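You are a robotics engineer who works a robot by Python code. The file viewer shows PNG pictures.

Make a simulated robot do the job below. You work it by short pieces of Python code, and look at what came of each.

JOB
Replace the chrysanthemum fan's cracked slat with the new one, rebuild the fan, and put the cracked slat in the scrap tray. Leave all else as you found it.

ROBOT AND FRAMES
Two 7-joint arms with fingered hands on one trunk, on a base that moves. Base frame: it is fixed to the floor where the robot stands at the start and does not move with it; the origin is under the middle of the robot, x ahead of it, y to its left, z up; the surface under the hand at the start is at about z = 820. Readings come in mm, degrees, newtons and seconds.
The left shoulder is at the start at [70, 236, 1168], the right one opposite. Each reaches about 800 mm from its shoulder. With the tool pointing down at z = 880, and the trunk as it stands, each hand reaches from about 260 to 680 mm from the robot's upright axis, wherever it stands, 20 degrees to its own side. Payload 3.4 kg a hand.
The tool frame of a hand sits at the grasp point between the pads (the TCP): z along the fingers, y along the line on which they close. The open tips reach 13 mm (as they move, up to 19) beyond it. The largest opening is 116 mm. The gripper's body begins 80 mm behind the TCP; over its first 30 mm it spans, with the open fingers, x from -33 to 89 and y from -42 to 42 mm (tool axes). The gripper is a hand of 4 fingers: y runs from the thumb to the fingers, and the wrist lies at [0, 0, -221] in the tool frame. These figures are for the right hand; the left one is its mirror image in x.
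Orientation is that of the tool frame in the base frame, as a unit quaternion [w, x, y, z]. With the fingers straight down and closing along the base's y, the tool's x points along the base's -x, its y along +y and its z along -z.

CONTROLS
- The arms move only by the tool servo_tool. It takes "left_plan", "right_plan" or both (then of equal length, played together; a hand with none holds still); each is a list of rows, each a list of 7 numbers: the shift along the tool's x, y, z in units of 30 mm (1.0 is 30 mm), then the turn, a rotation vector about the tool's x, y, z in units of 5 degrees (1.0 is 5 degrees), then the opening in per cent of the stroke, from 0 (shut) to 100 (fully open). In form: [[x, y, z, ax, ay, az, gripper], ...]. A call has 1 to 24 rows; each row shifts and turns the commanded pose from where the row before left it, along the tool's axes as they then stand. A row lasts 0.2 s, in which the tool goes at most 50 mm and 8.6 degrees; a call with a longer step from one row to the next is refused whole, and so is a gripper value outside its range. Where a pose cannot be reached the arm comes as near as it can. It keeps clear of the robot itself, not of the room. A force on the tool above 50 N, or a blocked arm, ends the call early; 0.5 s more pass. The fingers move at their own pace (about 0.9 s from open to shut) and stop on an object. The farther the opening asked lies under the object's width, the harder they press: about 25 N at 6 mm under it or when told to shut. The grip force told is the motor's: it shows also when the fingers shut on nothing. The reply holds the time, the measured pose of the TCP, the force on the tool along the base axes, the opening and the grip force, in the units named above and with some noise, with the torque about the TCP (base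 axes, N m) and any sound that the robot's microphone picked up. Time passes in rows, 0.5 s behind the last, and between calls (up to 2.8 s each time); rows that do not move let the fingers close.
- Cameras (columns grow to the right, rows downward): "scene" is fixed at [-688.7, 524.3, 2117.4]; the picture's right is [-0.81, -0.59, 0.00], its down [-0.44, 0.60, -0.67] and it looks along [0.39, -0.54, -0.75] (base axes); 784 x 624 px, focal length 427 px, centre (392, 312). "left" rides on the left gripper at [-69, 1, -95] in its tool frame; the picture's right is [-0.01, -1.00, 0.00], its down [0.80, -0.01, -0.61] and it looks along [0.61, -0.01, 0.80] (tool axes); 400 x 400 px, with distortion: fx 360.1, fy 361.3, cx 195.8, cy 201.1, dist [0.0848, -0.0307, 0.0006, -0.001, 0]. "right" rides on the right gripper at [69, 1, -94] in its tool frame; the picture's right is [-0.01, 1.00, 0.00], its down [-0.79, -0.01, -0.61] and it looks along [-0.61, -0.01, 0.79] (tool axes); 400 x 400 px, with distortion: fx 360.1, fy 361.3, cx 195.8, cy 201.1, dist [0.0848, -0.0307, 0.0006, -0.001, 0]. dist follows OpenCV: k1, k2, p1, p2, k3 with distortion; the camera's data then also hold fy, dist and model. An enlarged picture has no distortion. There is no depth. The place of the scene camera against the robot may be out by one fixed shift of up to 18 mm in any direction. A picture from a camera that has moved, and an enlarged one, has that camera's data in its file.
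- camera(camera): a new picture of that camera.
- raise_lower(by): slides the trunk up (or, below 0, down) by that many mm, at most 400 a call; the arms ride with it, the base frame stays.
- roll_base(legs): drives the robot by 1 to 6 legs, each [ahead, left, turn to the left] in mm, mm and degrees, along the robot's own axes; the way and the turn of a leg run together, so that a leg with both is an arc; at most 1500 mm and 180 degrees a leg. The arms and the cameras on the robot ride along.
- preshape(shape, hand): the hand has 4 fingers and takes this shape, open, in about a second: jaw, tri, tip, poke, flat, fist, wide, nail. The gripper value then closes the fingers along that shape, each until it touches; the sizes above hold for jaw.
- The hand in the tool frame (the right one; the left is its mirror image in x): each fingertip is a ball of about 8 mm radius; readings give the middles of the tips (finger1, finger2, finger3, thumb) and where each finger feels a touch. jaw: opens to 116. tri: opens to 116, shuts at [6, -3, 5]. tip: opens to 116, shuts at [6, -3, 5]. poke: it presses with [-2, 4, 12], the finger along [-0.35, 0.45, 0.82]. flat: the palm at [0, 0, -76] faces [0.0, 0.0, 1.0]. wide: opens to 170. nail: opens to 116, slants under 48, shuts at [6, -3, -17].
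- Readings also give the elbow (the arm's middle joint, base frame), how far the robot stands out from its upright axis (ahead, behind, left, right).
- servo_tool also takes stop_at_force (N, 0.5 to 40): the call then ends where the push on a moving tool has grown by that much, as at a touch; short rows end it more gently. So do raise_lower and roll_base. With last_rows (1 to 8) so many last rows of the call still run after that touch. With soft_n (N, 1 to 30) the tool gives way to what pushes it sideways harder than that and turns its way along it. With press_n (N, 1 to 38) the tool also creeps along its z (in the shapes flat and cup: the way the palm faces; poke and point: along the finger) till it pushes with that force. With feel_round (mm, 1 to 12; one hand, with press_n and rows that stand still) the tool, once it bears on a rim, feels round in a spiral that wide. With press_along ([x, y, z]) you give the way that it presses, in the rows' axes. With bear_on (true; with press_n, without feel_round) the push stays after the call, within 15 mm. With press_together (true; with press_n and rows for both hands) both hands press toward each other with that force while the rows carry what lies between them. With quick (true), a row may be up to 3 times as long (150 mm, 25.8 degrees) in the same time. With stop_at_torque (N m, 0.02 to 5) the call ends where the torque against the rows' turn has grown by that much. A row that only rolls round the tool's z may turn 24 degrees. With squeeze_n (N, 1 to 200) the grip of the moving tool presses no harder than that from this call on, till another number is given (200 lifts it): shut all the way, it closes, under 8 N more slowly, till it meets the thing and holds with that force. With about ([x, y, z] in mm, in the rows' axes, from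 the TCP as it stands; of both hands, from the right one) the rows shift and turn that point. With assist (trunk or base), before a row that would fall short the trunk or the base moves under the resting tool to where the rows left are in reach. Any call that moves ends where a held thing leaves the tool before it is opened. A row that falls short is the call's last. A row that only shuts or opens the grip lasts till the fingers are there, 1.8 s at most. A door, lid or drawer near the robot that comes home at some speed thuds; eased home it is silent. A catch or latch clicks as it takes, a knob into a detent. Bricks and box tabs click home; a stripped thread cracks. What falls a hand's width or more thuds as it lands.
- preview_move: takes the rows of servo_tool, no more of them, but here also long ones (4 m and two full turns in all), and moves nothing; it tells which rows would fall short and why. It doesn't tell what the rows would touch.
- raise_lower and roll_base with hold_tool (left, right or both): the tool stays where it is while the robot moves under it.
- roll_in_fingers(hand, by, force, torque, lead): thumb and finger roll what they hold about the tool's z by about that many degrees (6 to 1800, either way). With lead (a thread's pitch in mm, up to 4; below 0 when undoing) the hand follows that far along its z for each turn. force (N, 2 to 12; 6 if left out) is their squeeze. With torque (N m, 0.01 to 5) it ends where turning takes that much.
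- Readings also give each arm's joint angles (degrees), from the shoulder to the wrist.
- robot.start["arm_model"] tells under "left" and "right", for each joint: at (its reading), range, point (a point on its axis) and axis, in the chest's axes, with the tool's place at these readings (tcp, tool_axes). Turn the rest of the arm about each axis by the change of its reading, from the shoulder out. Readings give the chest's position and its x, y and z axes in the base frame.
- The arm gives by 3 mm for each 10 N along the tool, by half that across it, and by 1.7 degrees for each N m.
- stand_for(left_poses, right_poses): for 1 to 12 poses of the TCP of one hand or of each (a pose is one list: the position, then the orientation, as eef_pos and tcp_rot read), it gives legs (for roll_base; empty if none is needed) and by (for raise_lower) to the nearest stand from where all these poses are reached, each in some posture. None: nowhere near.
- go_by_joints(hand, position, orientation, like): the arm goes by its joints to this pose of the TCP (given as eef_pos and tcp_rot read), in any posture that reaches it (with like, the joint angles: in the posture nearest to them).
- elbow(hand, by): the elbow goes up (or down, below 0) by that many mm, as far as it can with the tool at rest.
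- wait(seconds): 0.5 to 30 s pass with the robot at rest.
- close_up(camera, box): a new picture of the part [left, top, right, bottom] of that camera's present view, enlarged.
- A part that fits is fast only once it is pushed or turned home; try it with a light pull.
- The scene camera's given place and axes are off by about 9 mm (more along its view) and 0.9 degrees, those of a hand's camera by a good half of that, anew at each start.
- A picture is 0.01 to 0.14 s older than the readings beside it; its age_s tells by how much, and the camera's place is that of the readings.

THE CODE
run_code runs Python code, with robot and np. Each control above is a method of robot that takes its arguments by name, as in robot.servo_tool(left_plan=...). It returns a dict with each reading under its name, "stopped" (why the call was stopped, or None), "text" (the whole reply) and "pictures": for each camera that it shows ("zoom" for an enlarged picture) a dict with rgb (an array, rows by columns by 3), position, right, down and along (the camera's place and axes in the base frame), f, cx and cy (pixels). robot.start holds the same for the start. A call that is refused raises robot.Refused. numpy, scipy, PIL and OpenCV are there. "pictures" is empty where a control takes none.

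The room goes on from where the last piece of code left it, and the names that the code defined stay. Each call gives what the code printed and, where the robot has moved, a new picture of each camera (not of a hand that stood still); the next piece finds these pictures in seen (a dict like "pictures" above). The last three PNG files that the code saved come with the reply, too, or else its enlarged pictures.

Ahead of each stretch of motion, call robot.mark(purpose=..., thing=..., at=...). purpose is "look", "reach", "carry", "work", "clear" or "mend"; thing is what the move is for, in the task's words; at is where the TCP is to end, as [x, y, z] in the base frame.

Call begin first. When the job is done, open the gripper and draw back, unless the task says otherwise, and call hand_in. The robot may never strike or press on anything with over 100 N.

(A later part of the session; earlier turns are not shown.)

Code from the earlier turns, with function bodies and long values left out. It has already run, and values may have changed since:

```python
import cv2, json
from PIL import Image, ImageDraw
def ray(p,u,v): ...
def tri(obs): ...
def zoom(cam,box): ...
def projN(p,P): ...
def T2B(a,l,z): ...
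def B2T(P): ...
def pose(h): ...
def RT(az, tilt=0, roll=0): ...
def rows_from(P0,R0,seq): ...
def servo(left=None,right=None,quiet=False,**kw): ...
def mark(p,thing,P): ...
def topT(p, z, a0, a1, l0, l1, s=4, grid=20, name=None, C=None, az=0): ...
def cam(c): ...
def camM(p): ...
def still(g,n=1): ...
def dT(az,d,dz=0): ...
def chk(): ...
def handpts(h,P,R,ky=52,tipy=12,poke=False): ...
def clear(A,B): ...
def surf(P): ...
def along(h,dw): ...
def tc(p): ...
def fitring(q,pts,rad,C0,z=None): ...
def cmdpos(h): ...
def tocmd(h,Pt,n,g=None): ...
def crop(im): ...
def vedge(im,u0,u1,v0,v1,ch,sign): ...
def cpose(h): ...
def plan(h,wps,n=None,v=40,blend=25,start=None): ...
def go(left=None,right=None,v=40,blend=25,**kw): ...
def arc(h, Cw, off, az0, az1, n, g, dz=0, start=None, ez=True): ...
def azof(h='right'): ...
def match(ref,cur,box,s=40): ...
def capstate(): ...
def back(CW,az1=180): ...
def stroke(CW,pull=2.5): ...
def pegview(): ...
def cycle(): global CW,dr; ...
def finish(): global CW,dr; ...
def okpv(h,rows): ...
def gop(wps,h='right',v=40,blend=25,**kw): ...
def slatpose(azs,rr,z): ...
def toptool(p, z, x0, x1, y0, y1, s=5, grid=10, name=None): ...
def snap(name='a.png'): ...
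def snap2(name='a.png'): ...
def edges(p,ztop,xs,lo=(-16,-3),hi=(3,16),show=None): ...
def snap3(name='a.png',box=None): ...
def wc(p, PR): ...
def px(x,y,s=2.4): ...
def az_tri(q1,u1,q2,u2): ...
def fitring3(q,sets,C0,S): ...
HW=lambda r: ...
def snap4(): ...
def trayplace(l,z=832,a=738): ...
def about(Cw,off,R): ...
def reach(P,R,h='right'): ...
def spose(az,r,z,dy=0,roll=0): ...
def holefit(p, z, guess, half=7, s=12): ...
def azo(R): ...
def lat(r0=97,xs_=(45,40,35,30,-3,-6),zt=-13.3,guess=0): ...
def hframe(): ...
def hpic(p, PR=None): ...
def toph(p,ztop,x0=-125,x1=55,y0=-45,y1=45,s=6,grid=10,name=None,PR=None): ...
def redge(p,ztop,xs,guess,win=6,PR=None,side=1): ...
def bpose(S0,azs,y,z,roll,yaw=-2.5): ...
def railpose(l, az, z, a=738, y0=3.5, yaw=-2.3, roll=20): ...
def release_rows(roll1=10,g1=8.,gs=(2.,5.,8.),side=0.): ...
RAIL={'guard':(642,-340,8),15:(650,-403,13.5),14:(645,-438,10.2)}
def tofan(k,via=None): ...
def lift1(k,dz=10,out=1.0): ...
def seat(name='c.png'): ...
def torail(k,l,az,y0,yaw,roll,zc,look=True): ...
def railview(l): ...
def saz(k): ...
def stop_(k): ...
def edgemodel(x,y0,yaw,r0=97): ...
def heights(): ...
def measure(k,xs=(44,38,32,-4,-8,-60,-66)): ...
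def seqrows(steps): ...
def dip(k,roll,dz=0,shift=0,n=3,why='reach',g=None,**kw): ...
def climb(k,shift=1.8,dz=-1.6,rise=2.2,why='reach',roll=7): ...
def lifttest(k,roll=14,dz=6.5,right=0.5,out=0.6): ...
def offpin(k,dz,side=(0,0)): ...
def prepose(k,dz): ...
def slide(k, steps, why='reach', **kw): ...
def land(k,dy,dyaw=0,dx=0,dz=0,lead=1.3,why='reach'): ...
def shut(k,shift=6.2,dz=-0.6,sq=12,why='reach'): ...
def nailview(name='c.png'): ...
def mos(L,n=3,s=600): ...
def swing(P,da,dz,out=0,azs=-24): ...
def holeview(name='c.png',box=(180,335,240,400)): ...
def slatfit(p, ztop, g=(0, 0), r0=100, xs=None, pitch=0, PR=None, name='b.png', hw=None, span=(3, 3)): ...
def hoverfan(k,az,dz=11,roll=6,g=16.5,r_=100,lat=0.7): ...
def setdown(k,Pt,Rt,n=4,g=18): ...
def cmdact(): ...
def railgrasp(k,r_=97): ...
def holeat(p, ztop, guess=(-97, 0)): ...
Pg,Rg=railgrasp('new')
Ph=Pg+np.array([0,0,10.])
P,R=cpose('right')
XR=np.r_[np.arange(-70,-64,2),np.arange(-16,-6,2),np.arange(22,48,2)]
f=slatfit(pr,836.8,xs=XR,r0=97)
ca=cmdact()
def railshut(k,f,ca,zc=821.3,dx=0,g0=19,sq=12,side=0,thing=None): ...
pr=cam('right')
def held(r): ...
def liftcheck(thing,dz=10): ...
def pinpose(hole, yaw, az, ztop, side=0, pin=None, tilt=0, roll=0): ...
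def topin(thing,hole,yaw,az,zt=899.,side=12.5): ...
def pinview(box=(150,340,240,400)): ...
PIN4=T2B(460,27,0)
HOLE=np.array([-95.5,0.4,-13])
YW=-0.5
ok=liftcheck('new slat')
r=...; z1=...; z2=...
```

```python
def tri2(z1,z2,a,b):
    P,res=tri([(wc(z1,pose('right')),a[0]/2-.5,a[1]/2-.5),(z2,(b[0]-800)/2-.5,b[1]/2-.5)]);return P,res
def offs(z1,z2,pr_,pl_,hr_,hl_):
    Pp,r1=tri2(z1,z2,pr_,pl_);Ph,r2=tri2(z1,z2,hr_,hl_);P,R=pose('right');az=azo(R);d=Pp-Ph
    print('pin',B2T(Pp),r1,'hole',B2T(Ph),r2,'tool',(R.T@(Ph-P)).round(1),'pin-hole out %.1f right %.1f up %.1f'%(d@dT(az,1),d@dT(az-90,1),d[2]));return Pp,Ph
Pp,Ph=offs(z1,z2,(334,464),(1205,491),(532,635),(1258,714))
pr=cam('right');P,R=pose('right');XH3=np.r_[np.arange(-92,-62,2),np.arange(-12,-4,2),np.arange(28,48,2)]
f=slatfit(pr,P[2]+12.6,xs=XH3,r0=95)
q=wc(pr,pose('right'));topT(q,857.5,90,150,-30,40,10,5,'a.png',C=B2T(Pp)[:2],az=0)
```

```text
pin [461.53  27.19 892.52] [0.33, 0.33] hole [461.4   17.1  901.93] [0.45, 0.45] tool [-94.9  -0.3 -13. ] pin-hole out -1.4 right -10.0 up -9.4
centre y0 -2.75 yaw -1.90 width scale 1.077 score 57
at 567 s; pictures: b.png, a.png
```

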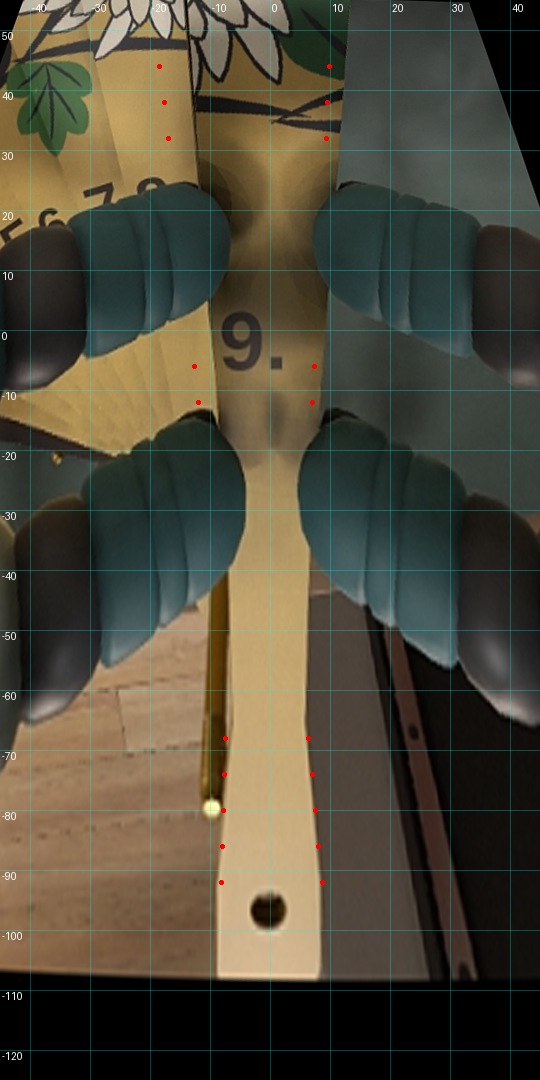

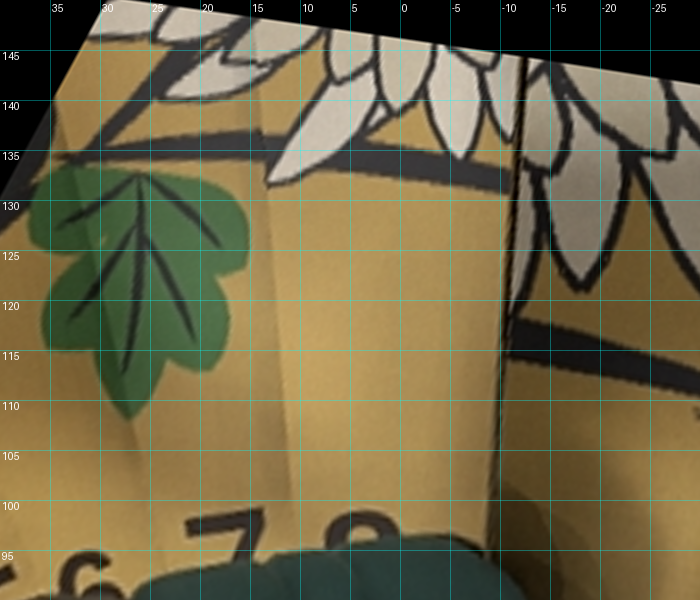

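```python
def overpin(thing,Pp,Ph,az,yaw=0,gap=3.7,lead=(0,-0.3,0),tilt=0,roll=0,n=3):
    global HOLE,PINTOP
    P,R=pose('right');HOLE=R.T@(Ph-P);PINTOP=Pp
    Pt,Rt=pinpose(HOLE,yaw,az,Pp[2]+gap,pin=Pp,tilt=tilt,roll=roll);Pt=Pt+dT(az,lead[0])+dT(az-90,lead[1],lead[2])
    mark('carry',thing,Pt-np.array([0,0,30.]))
    r=servo(right=plan('right',[(Pt,Rt,0)],n=n));return pinerr()
def pinerr():
    P,R=pose('right');az=azo(R);d=PINTOP-(P+R@HOLE);e=np.array([d@dT(az,1),d@dT(az-90,1),d[2]]);print('pin-hole by readings (out,right,up)',e.round(1));cmdact();return e
e=overpin('new slat',Pp,Ph,-8.0)
z1,z2=pinview()
```

```text
right T [556.43  14.36 884.5 ] az -8.0 zax [ 0. -0. -1.] F [0.2, -0.2, -0.3] w 13.4 gf 12.0 q [87.4, 0.9, -98.7, 96.8, -93.8, 81.9, 14.0]
t 568.2 stopped: None ['right_touch: [[23.1, 10.8, -9.9], [-14.0, 9.6, -10.6], [-14.3, -8.8, -10.8], [22.9, -11.4, -9.9]]', "right joints allow a turn about the tool's z of: [160.0, -180.0]"]
pin-hole by readings (out,right,up) [-0.9  0.8 -5. ]
cmd-act (out,right,up) [-0.6  0.3 -0.9]
at 568 s; pictures: scene, right, c.png
```

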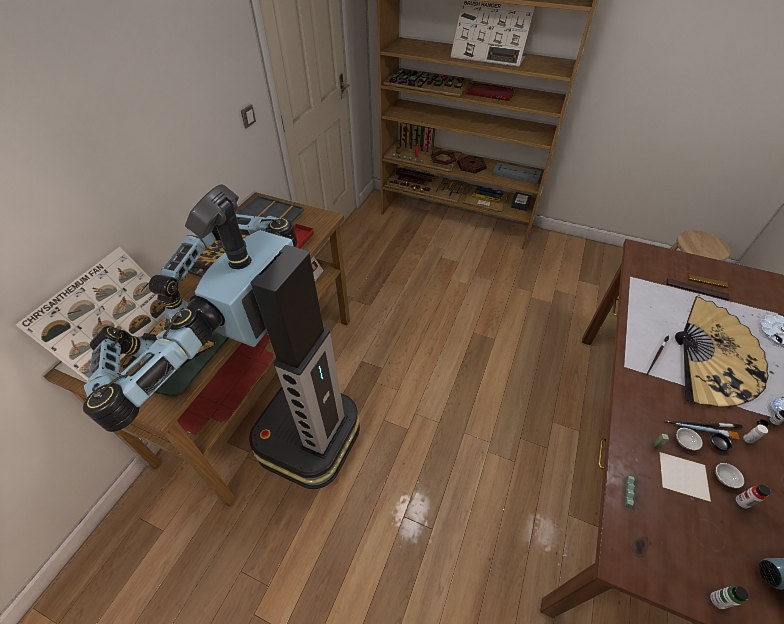

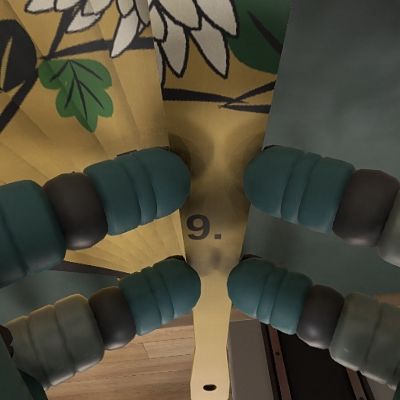

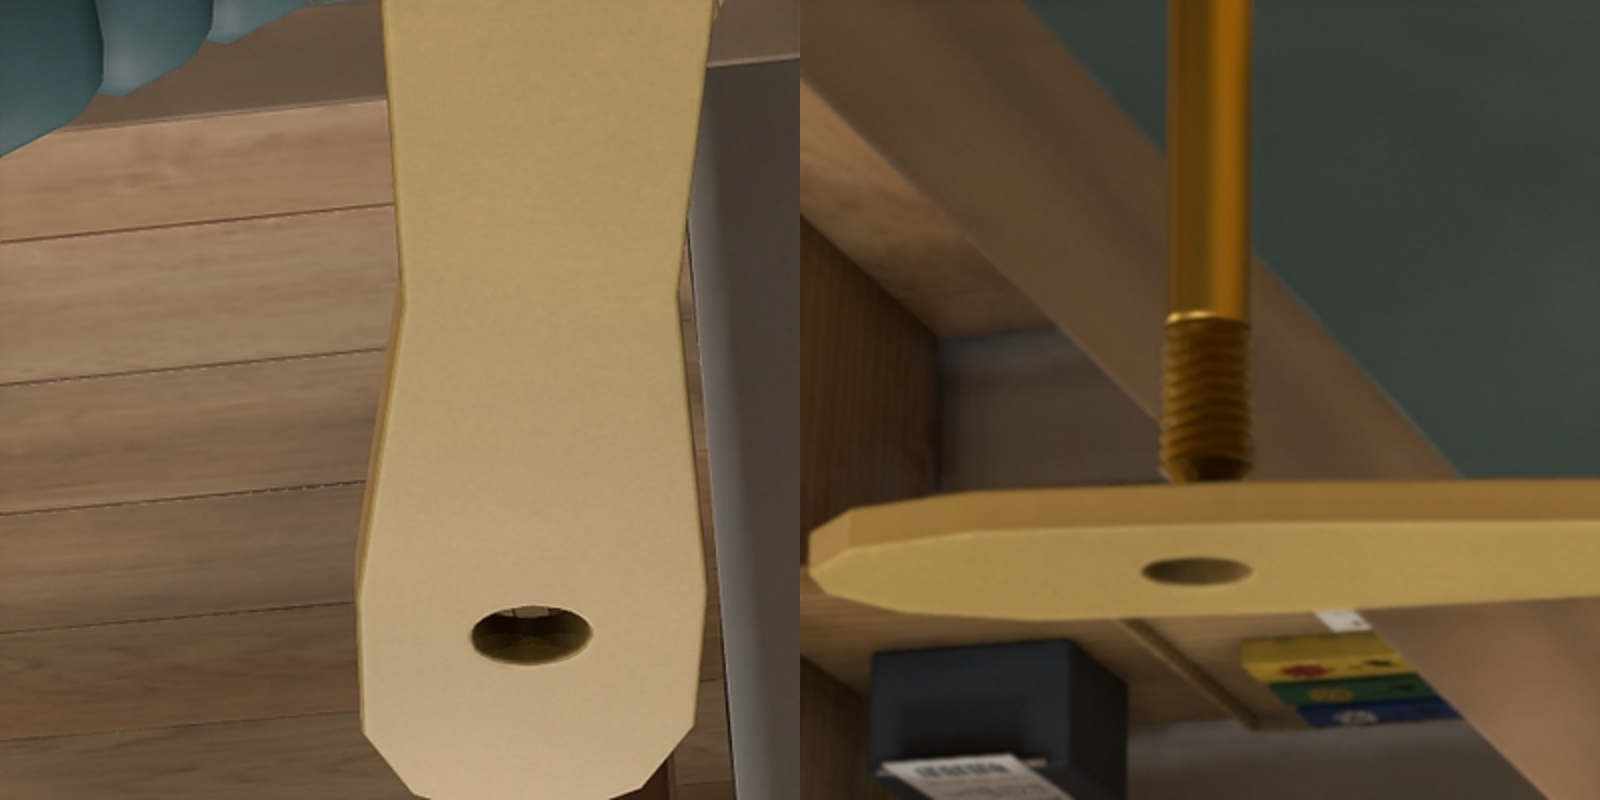

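```python
def thread(thing,out,right,dz=9.5,zend=866):
    Pc,Rc=cpose('right');az=azo(Rc);d=dT(az,out)+dT(az-90,right)
    mark('carry',thing,(Pc+d)*np.array([1,1,0])+np.array([0,0,zend]))
    seq=[(Pc+d+np.array([0,0,-z]),Rc,0) for z in(1.5,4,6.5,dz)]
    r=servo(right=rows_from(Pc,Rc,seq),stop_at_force=3);print(r['right_fingertips']);holeview(box=(180,350,240,400));cmdact();return r
r=thread('new slat',0.5,0.6,zend=851)
```

```text
right T [556.31  13.37 875.1 ] az -8.0 zax [ 0. -0. -1.] F [0.1, -0.7, 0.3] w 13.4 gf 11.9 q [86.6, 1.0, -99.7, 96.6, -94.8, 80.9, 14.0]
t 569.5 stopped: None ['right_touch: [[23.1, 10.6, -9.8], [-13.5, 8.9, -11.0], [-14.6, -9.2, -11.4], [23.1, -10.9, -10.4]]', "right joints allow a turn about the tool's z of: [160.0, -180.0]"]
[[18.2, 14.2, -19.5], [-19.2, 11.8, -19.5], [-19.4, -12.0, -19.2], [18.9, -13.7, -19.2]]
cmd-act (out,right,up) [ 0.1 -0.1 -1.2]
at 569 s; pictures: scene, right, c.png
```

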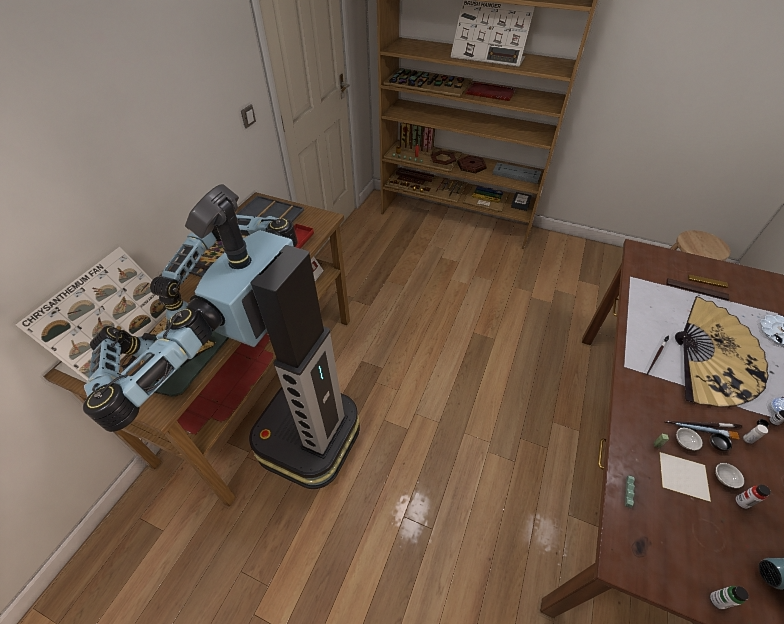

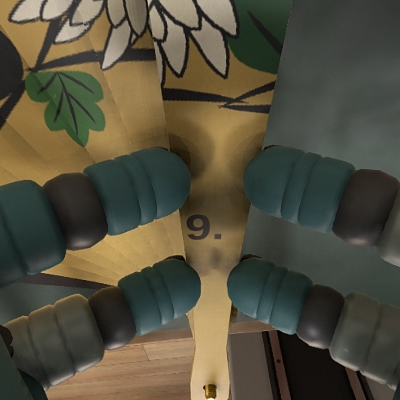

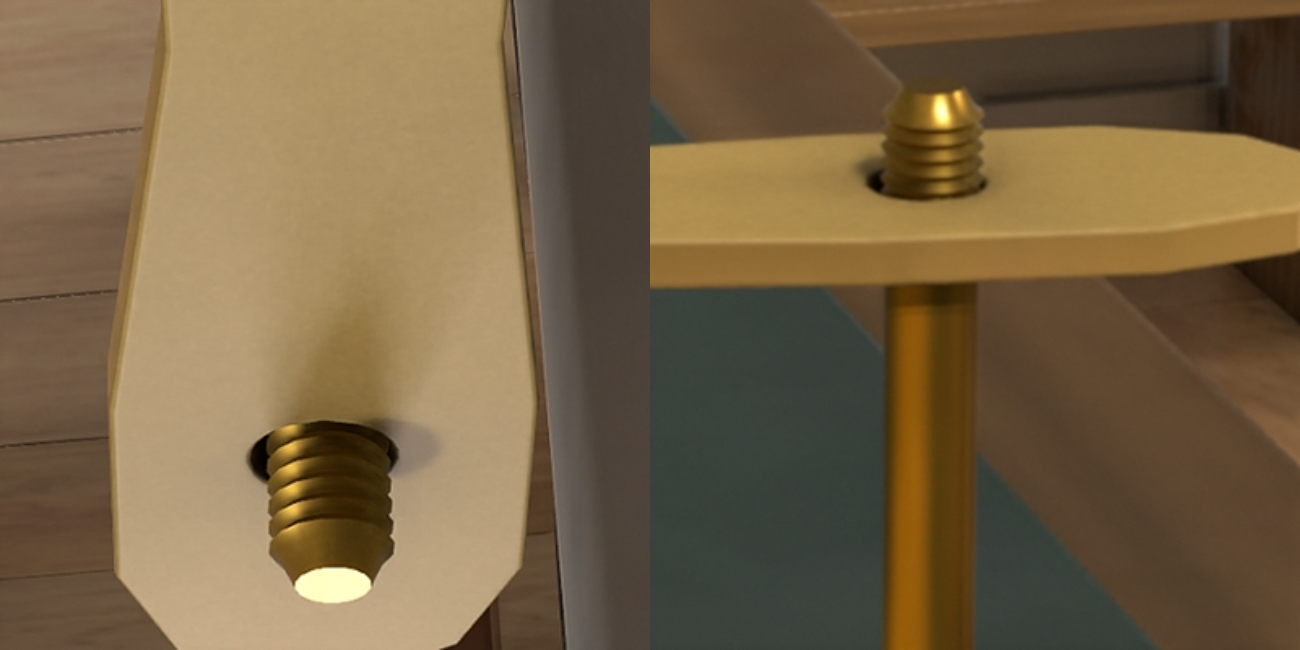

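```python
def lower(thing,z,out=0,right=0):
    Pc,Rc=cpose('right');az=azo(Rc);Pt=(Pc+dT(az,out)+dT(az-90,right))*np.array([1,1,0])+np.array([0,0,z]);mark('carry',thing,Pt)
    n=max(2,int(np.ceil((Pc[2]-z)/5)))
    r=servo(right=tocmd('right',Pt,n),stop_at_force=3.5);print(r['right_fingertips']);cmdact();return r
r=lower('new slat',849.6,out=-0.3)
holeview(box=(180,350,240,400));pr=cam('right');toph(pr,862,name='b.png')
zz=zoom('left',[170,110,380,240]);Image.fromarray(cv2.resize(zz['rgb'][::-1,::-1],(800,800))).save('a.png')
```

```text
right T [555.47  14.17 850.6 ] az -8.0 zax [ 0. -0. -1.] F [-0.6, 1.3, -0.3] w 13.1 gf 11.6 q [84.4, 0.3, -102.1, 95.3, -97.0, 78.7, 13.9]
t 570.9 stopped: None ['right_touch: [[22.3, 11.0, -9.8], [-14.1, 8.7, -10.9], [-13.6, -8.9, -11.4], [23.2, -12.4, -10.0]]', "right joints allow a turn about the tool's z of: [160.0, -180.0]"]
[[18.2, 14.2, -19.5], [-19.2, 11.8, -19.5], [-19.4, -12.0, -19.2], [18.6, -13.8, -17.5]]
cmd-act (out,right,up) [ 0.4  0.5 -0.8]
at 571 s; pictures: scene, right, c.png, b.png, a.png
```

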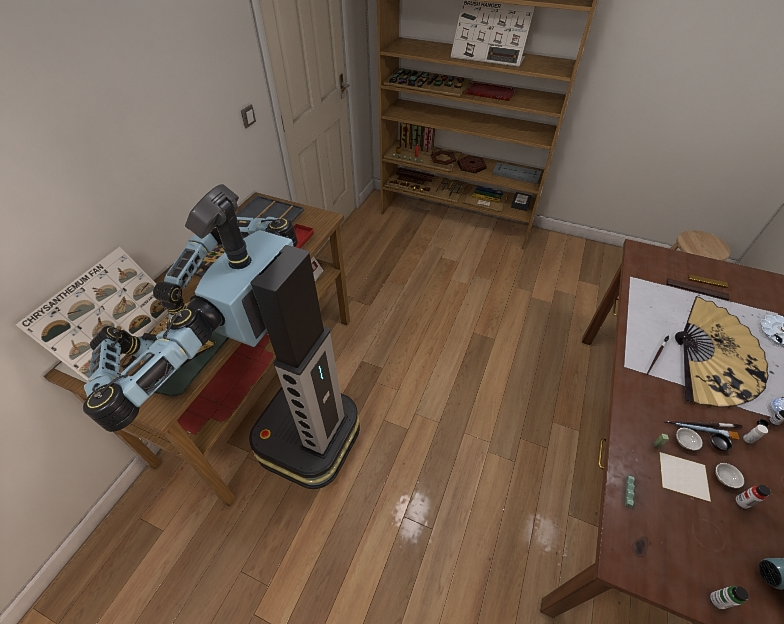

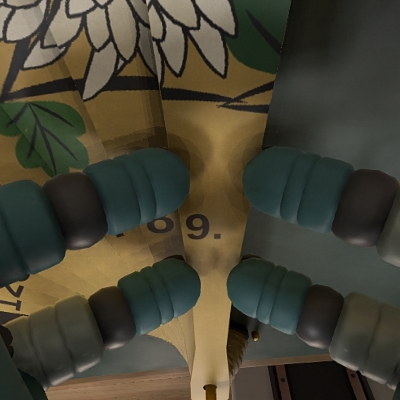

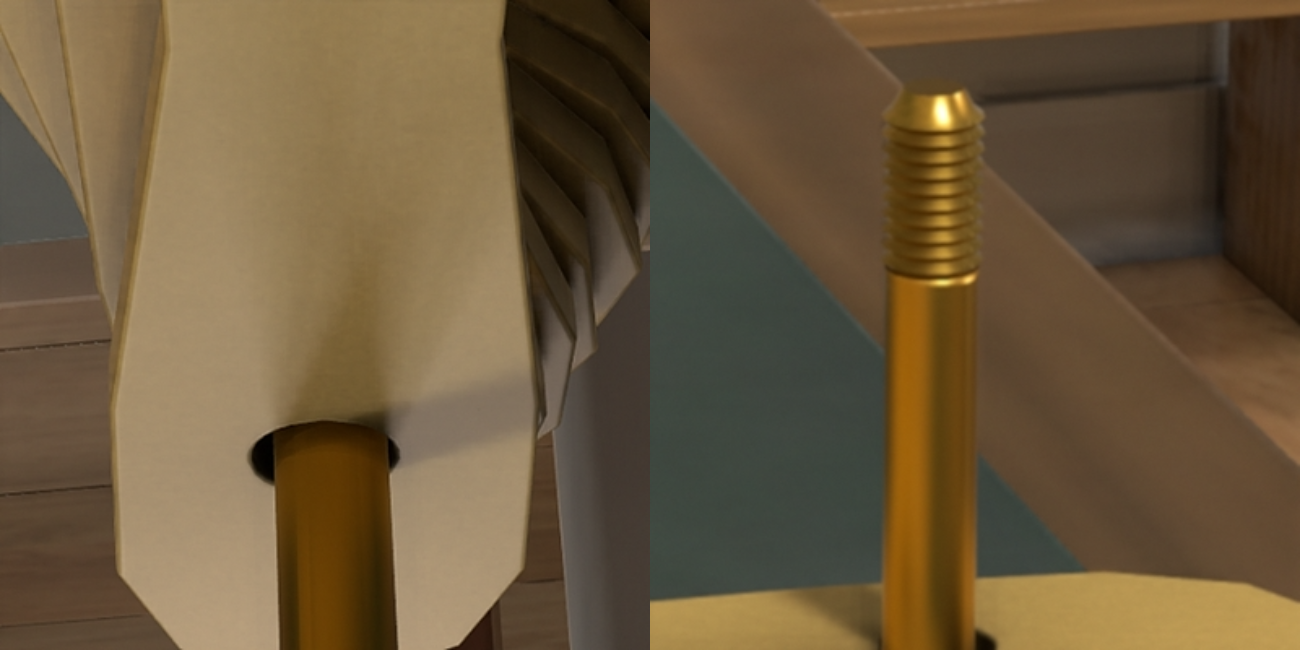

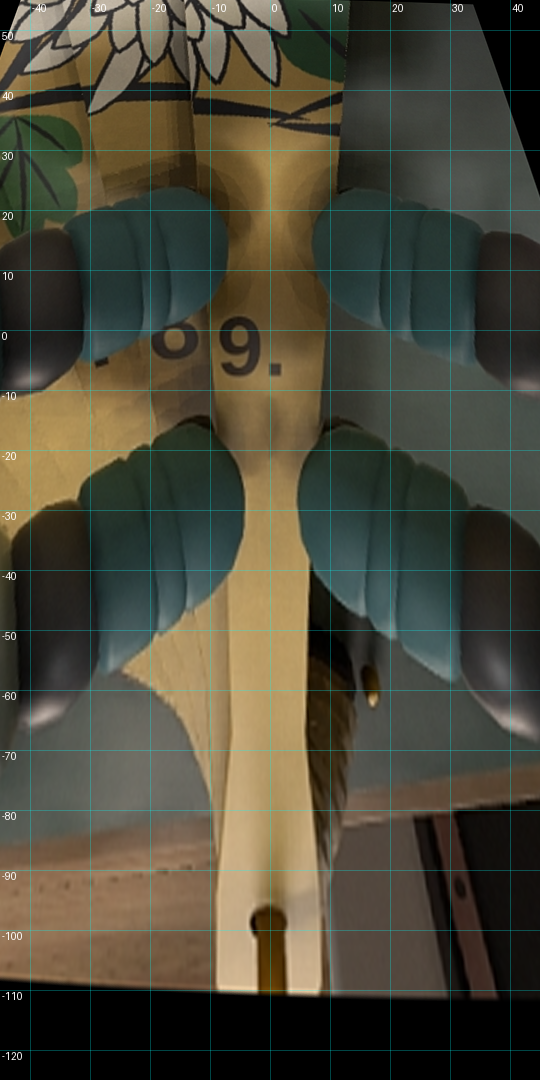

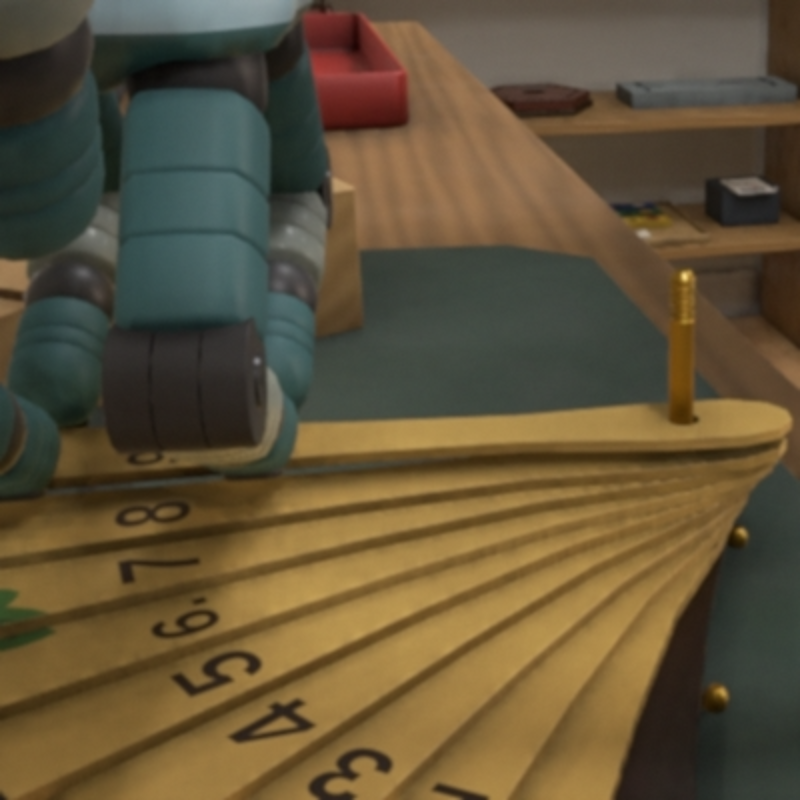

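```python
def letgo(thing,g=18,dz=16.):
    Pc,Rc=cpose('right');mark('clear',thing,Pc+np.array([0,0,dz]))
    r=servo(right=rows_from(Pc,Rc,[(Pc,Rc,8),(Pc+np.array([0,0,.5]),Rc,g),(Pc+np.array([0,0,1.5]),Rc,g+1),(Pc+np.array([0,0,7.]),Rc,g+1),(Pc+np.array([0,0,dz]),Rc,19)]));return r
def fanview(k):
    pr=cam('right');toph(pr,stop_(k)-0.8,name='b.png')
    zz=zoom('left',[170,110,380,240]);Image.fromarray(cv2.resize(zz['rgb'][::-1,::-1],(800,800))).save('a.png');return pr
r=letgo('new slat');pr=fanview(9)
```

```text
right T [557.09  13.19 866.  ] az -8.0 zax [ 0. -0. -1.] F [0.6, -0.6, 0.3] w 21.6 gf 0.1 q [85.8, 0.9, -100.6, 96.3, -95.7, 80.1, 14.0]
t 573.0 stopped: None ["right joints allow a turn about the tool's z of: [160.0, -180.0]"]
at 573 s; pictures: scene, right, b.png, a.png
```

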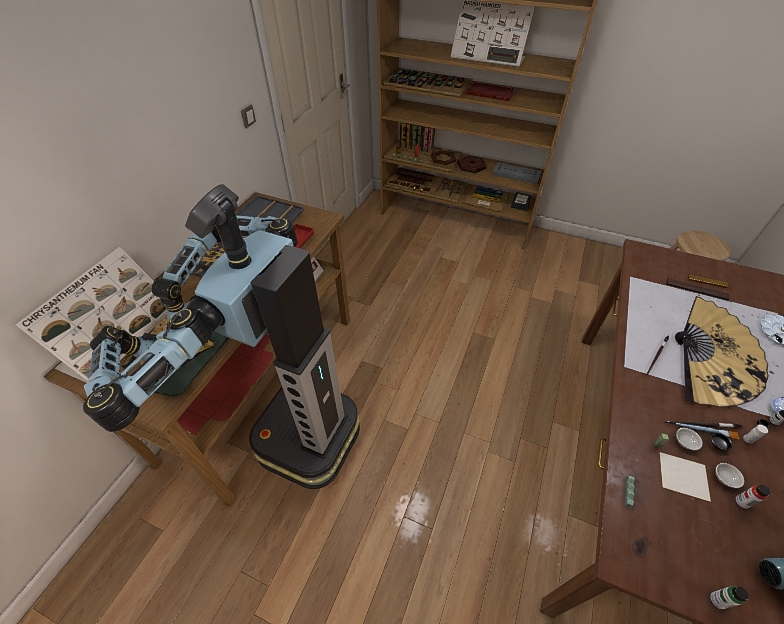

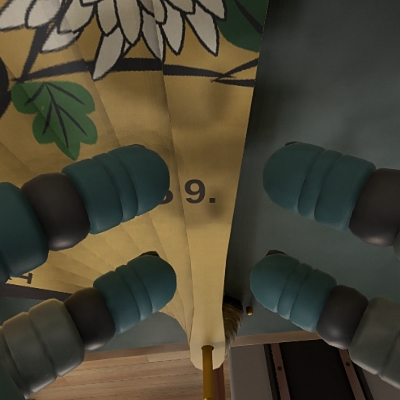

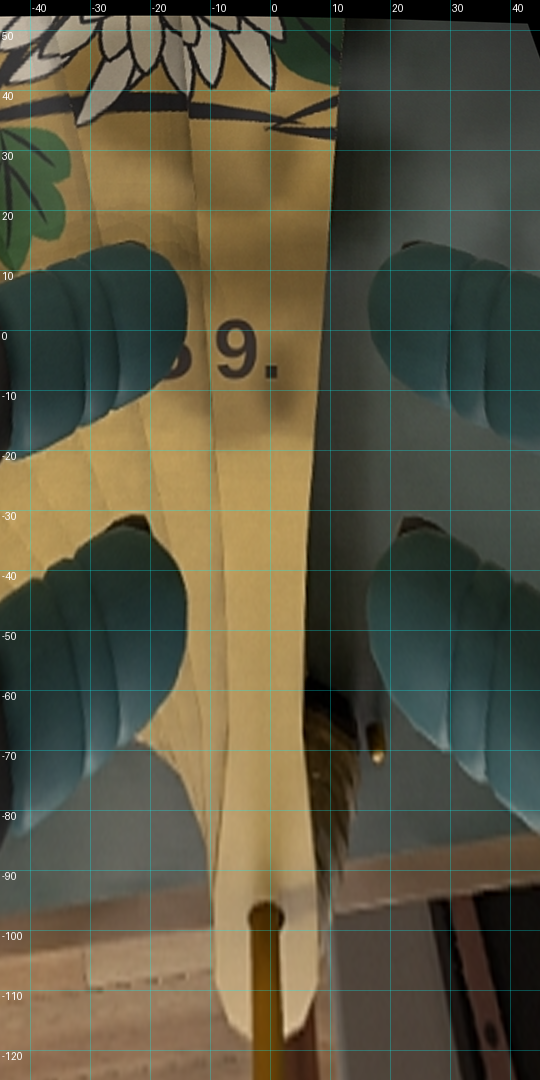

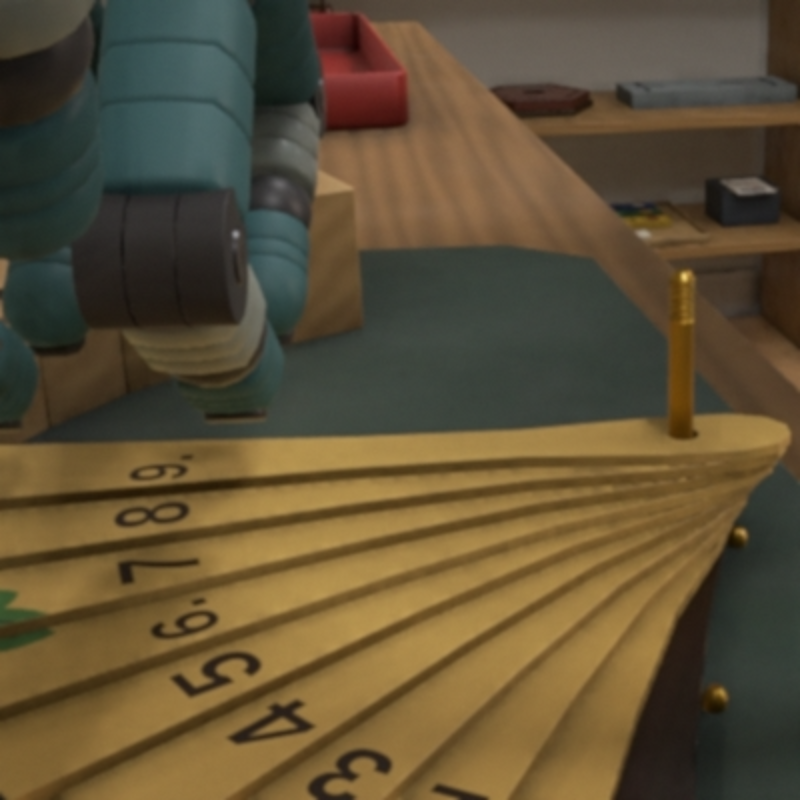

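```python
def torails(k,g=19,thing=None,r_=97,zh=833.5,side=0):
    Pg,Rg=railgrasp(k,r_);mark('reach',thing or 'slat %s'%k,Pg);P,R=cpose('right');Tg=B2T(Pg)
    Ph=Pg*np.array([1,1,0])+dT(azo(Rg)-90,side,zh)
    r=gop([(P*np.array([1,1,0])+dT(azo(R)-70,8,max(P[2]+14,893)),R,g),(T2B(640,-230,902),RT((azo(R)+azo(Rg))/2),g),(Ph+dT(100,14,26),Rg,g),(Ph,Rg,g)],v=42,blend=30)
    print(r['right_fingertips']);pr=cam('right');f=slatfit(pr,836.3,xs=XR,r0=r_,g=(-side,0));h=holeat(pr,836.3,(-r_,f[0]-r_*np.tan(np.radians(f[1]))));return f,h,cmdact()
f,h,ca=torails(10)
```

```text
right T [ 740.33 -576.69  833.2 ] az 1.4 zax [ 0.  0. -1.] F [-0.6, -0.2, -0.9] w 21.6 gf 0.0 q [80.3, 56.9, -98.4, 52.9, -84.1, 73.4, -96.3]
t 578.0 stopped: None ["right joints allow a turn about the tool's z of: [270.0, -70.0]"]
[[19.1, 19.4, -16.1], [-18.4, 19.0, -17.0], [-19.2, -18.5, -16.7], [19.0, -19.0, -16.4]]
centre y0 -1.42 yaw -0.32 width scale 0.963 score 69
hole x -96.7 y -0.9 area 27
cmd-act (out,right,up) [-0.5 -0.1  0.2]
at 578 s; pictures: scene, right, b.png
```

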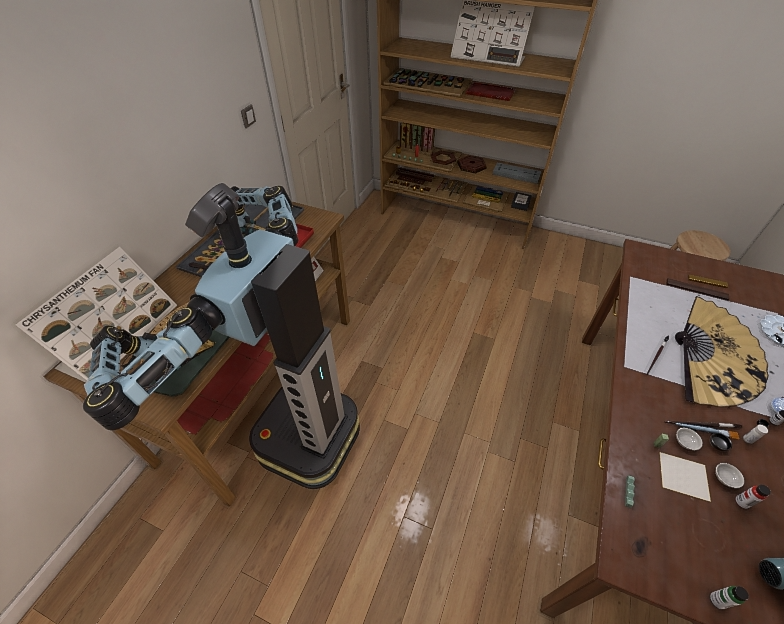

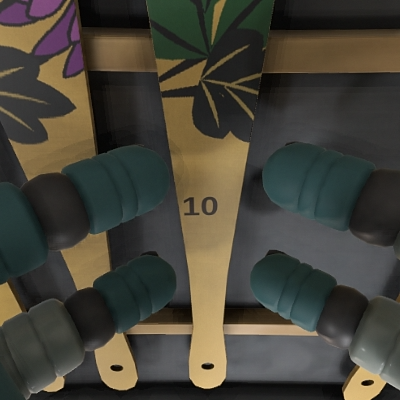

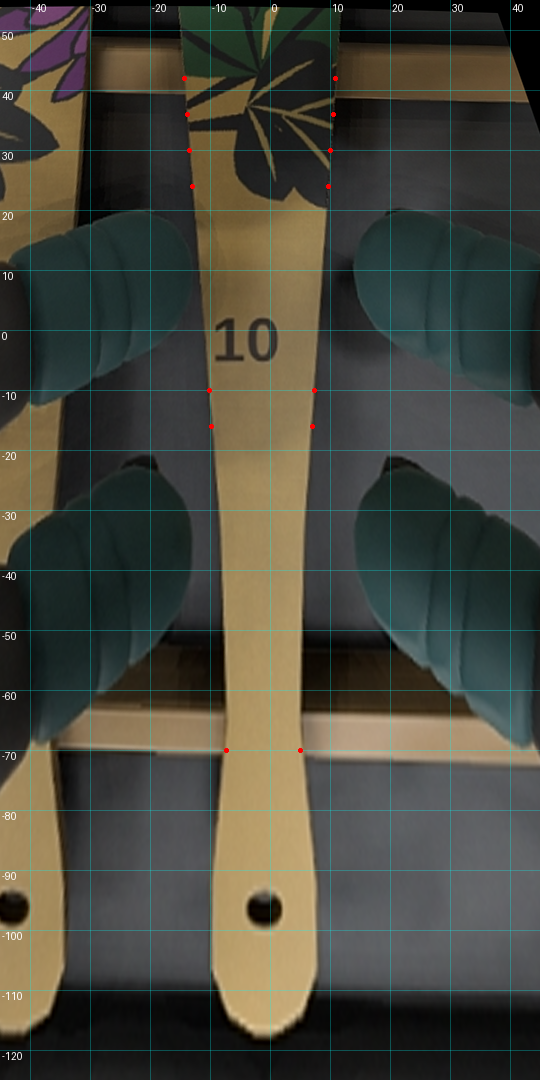

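```python
SAZ=lambda k:-8.0-8.6*(k-9)
def pickcarry(k,f,ca,zc=821.0,**kw):
    th='slat %s'%k
    r=railshut(k,f,ca,zc=zc,**kw)
    if not held(r): print('no hold');return None
    if not liftcheck(th): print('hold shifted');return None
    pr=cam('right');P=pose('right')[0];h=holeat(pr,P[2]+13,(-96,0))
    r=topin(th,np.array([h[0],h[1],-13]),0,SAZ(k),zt=897.5,side=13);print(r['right_fingertips']);cmdact();return pinview()
PIN4=PINTOP*np.array([1,1,0])
zz=pickcarry(10,f,ca)
```

```text
right T [ 740.58 -576.02  822.  ] az 1.8 zax [ 0.  0. -1.] F [-0.7, 0.0, 4.4] w 14.4 gf 9.3 q [79.0, 56.1, -98.4, 51.9, -83.8, 72.1, -97.0]
t 580.8 stopped: None ['right_touch: [[20.6, 10.8, -10.5], [-13.8, 8.7, -11.6], [-15.3, -10.0, -11.9], [22.0, -10.5, -11.2]]', "right joints allow a turn about the tool's z of: [270.0, -70.0]"]
[[19.7, 14.3, -18.0], [-18.6, 12.3, -19.9], [-18.5, -11.8, -19.7], [19.2, -13.7, -18.3]]
tips (y,z): [(14.3, 840.0), (12.3, 841.9), (-11.8, 841.7), (-13.7, 840.3)]
cmd-act (out,right,up) [-0.4 -0.9 -1.5]
right T [ 740.84 -575.78  830.6 ] az 1.8 zax [ 0.  0. -1.] F [-0.3, -0.3, -0.1] w 13.8 gf 12.3 q [82.7, 56.8, -102.7, 53.6, -81.8, 72.3, -96.3]
t 581.8 stopped: None ['right_touch: [[22.5, 10.6, -10.9], [-13.9, 8.4, -10.8], [-14.1, -8.4, -10.9], [21.7, -11.0, -10.5]]', "right joints allow a turn about the tool's z of: [270.0, -70.0]"]
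[[19.7, 14.3, -18.0], [-18.6, 12.1, -19.1], [-18.9, -12.3, -19.4], [19.2, -13.7, -18.3]] (array([-0.45, -1.83]), 0.9844870567321777)
hole x -97.1 y -0.3 area 28
right T [551.44 -13.93 884.  ] az -16.7 zax [ 0. -0. -1.] F [-0.3, 1.3, 0.6] w 13.7 gf 11.7 q [88.7, 6.6, -100.2, 103.6, -94.0, 80.2, 23.8]
t 586.7 stopped: None ['right_touch: [[23.9, 10.9, -10.1], [-14.2, 8.7, -11.2], [-14.3, -8.9, -11.9], [22.7, -12.1, -9.7]]', "right joints allow a turn about the tool's z of: [150.0, -190.0]"]
[[19.7, 14.3, -18.0], [-19.4, 12.5, -20.1], [-18.9, -12.3, -19.4], [19.2, -13.7, -18.3]]
cmd-act (out,right,up) [-0.3 -0.5  0.3]
at 587 s; pictures: scene, right, a.png, c.png
```

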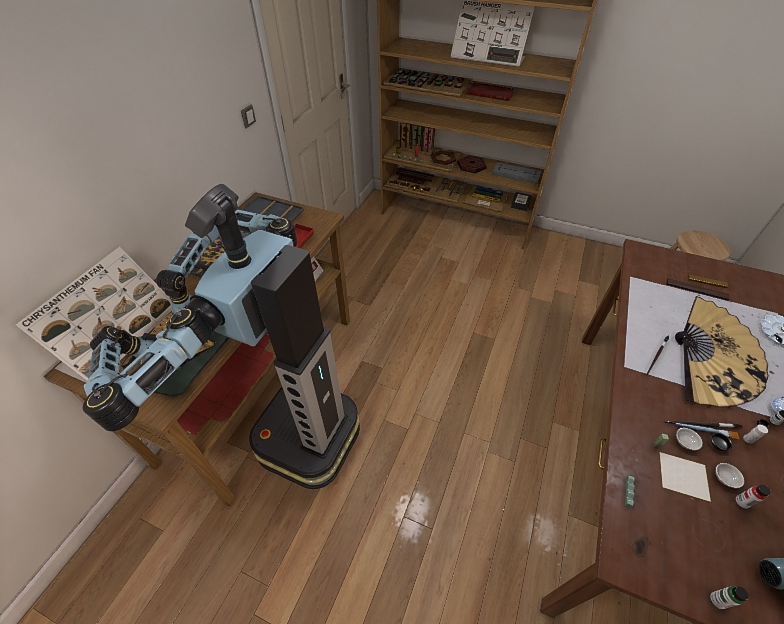

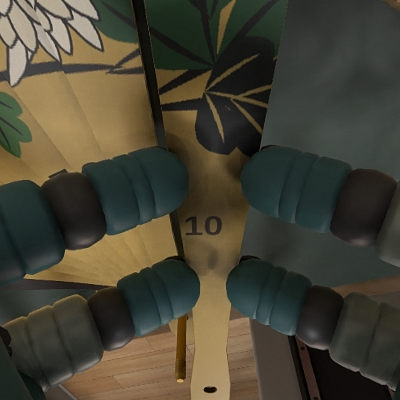

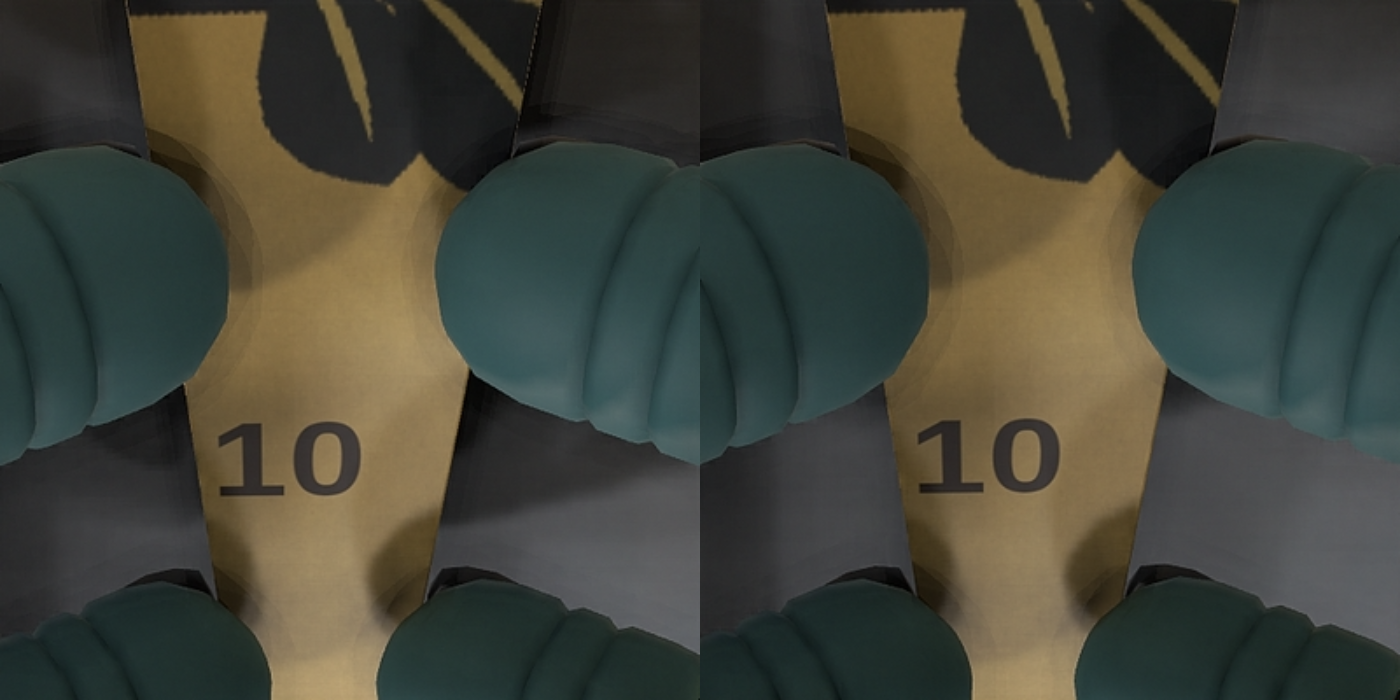

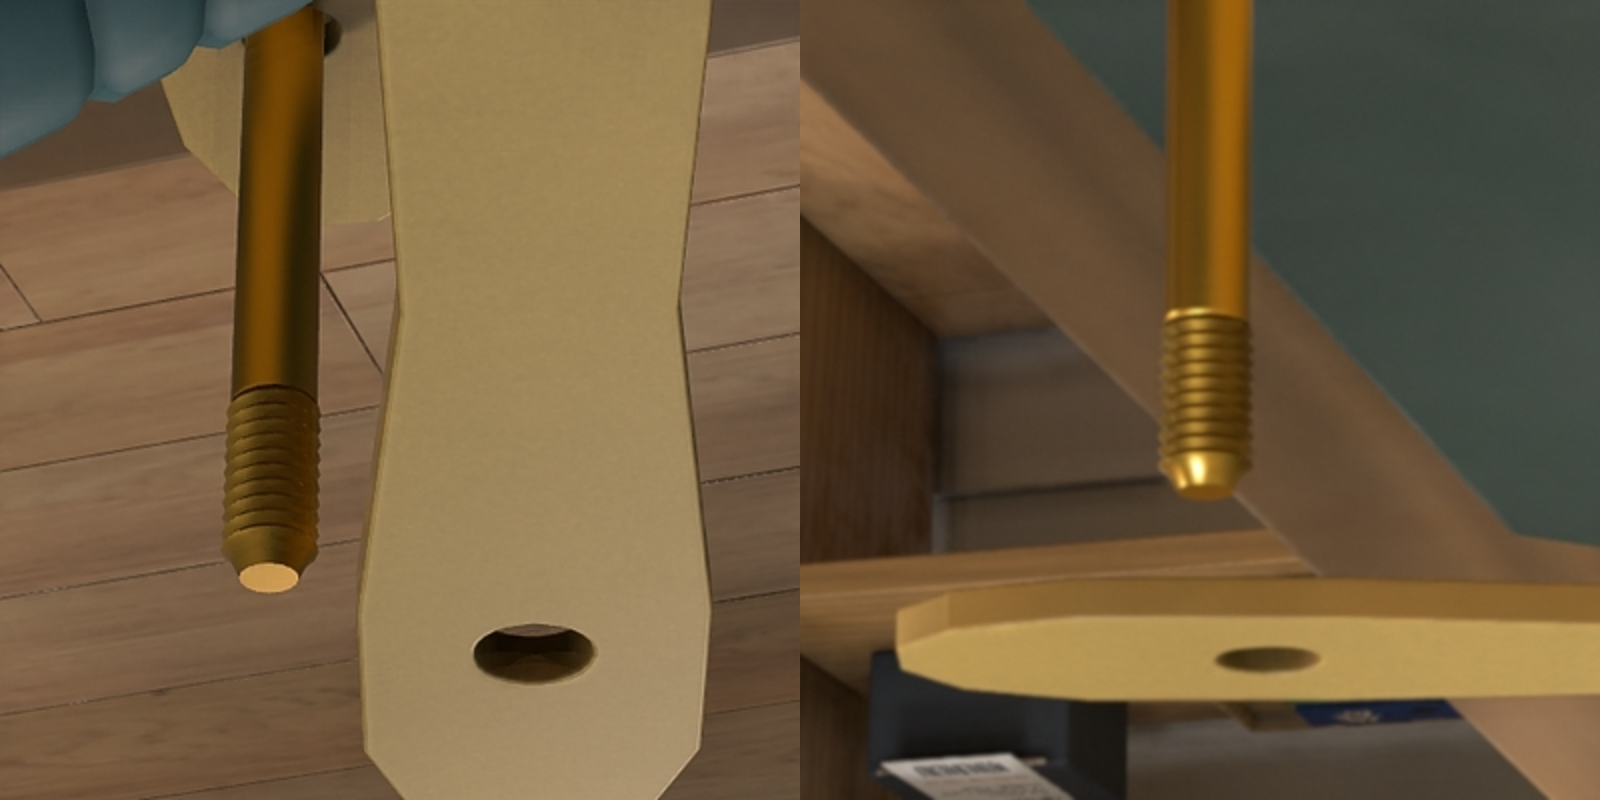

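```python
def onray(p,uv,X):
    o,d=ray(p,*uv);return o+d*((X-o)@d)
def lpx(b): return ((b[0]-800)/2-.5,b[1]/2-.5)
def findhole(z2,X):
    u,v=projN(z2,X);im=cv2.GaussianBlur(z2['rgb'].astype('f4').sum(2),(0,0),1.2);best=None
    yy,xx=np.mgrid[-12:13,-38:39];ins=((xx/24)**2+(yy/5.)**2<1);out=((xx/30)**2+(yy/8.5)**2>1)&((xx/38)**2+(yy/12)**2<1)
    K=out/out.sum()-ins/ins.sum();S=cv2.filter2D(im,-1,K.astype('f4'))
    u0,v0=int(u),int(v);W=S[v0-20:v0+21,u0-28:u0+29];j,i=np.unravel_index(W.argmax(),W.shape)
    return (u0-28+i,v0-20+j),float(W.max())
def threadon(k,zz,pr_,pl_,hr_,hl_,yaw=0,thing=None,az=None,zend=None,gap=3.9):
    th=thing or 'slat %s'%k;az=SAZ(k) if az is None else az
    Pp,Ph=offs(*zz,pr_,pl_,hr_,hl_);dref=onray(zz[1],lpx(hl_),Ph)-Ph
    e=overpin(th,Pp,Ph,az,yaw=yaw,gap=gap,lead=(0,0,0))
    z2=zoom('left',[170,172,230,232]);P,R=pose('right');X0=P+R@HOLE+dref
    uv,s=findhole(z2,X0);X=onray(z2,uv,X0);d=onray(zz[1],lpx(pl_),Pp)-X;a=azo(R)
    e2=np.array([d@dT(a,1),d@dT(a-90,1),d[2]]);print('hole px',uv,round(s),'refined',e2.round(2))
    I=Image.fromarray(cv2.resize(z2['rgb'],(800,800)));ImageDraw.Draw(I).ellipse([uv[0]*2-2,uv[1]*2-2,uv[0]*2+4,uv[1]*2+4],fill=(255,0,0));I.save('a.png')
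    if s<40 or np.hypot(*e2[:2])>2.5: print('check first');return None
    return thread(th,e2[0],e2[1],dz=-e2[2]+5,zend=zend or 850+2.35*(k-9))
r=threadon(10,zz,(269,577),(1205,490),(535,654),(1268,658))
```

```text
pin [461.93  27.12 892.5 ] [0.36, 0.36] hole [461.25  13.4  897.95] [0.51, 0.51] tool [-94.2  -0.2 -14.1] pin-hole out -3.3 right -13.3 up -5.4
right T [551.51  -0.32 881.8 ] az -16.7 zax [ 0. -0. -1.] F [0.0, -0.1, -0.4] w 13.7 gf 12.4 q [88.2, 3.8, -100.1, 100.5, -93.9, 80.4, 23.5]
t 587.7 stopped: None ['right_touch: [[23.6, 11.1, -9.3], [-13.9, 7.8, -10.6], [-14.5, -9.4, -10.9], [22.8, -12.5, -9.5]]', "right joints allow a turn about the tool's z of: [150.0, -190.0]"]
pin-hole by readings (out,right,up) [ 0.6 -0.2 -3.2]
cmd-act (out,right,up) [ 0.6 -0.7  0.5]
hole px (np.int64(207), np.int64(280)) 241 refined [-0.49 -0.35 -3.56]
right T [551.89   0.93 874.8 ] az -16.7 zax [ 0. -0. -1.] F [0.0, -0.1, 0.2] w 13.7 gf 11.8 q [87.5, 3.4, -100.9, 100.1, -94.7, 79.6, 23.6]
t 589.0 stopped: None ['right_touch: [[22.4, 11.0, -9.7], [-14.6, 8.3, -11.4], [-13.8, -9.5, -10.9], [23.3, -11.9, -9.6]]', "right joints allow a turn about the tool's z of: [150.0, -190.0]"]
[[19.7, 14.3, -18.0], [-19.4, 12.5, -20.1], [-18.9, -12.3, -19.4], [19.2, -13.7, -18.3]]
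cmd-act (out,right,up) [-0.5  0.4 -1.5]
at 589 s; pictures: scene, right, a.png, c.png
```

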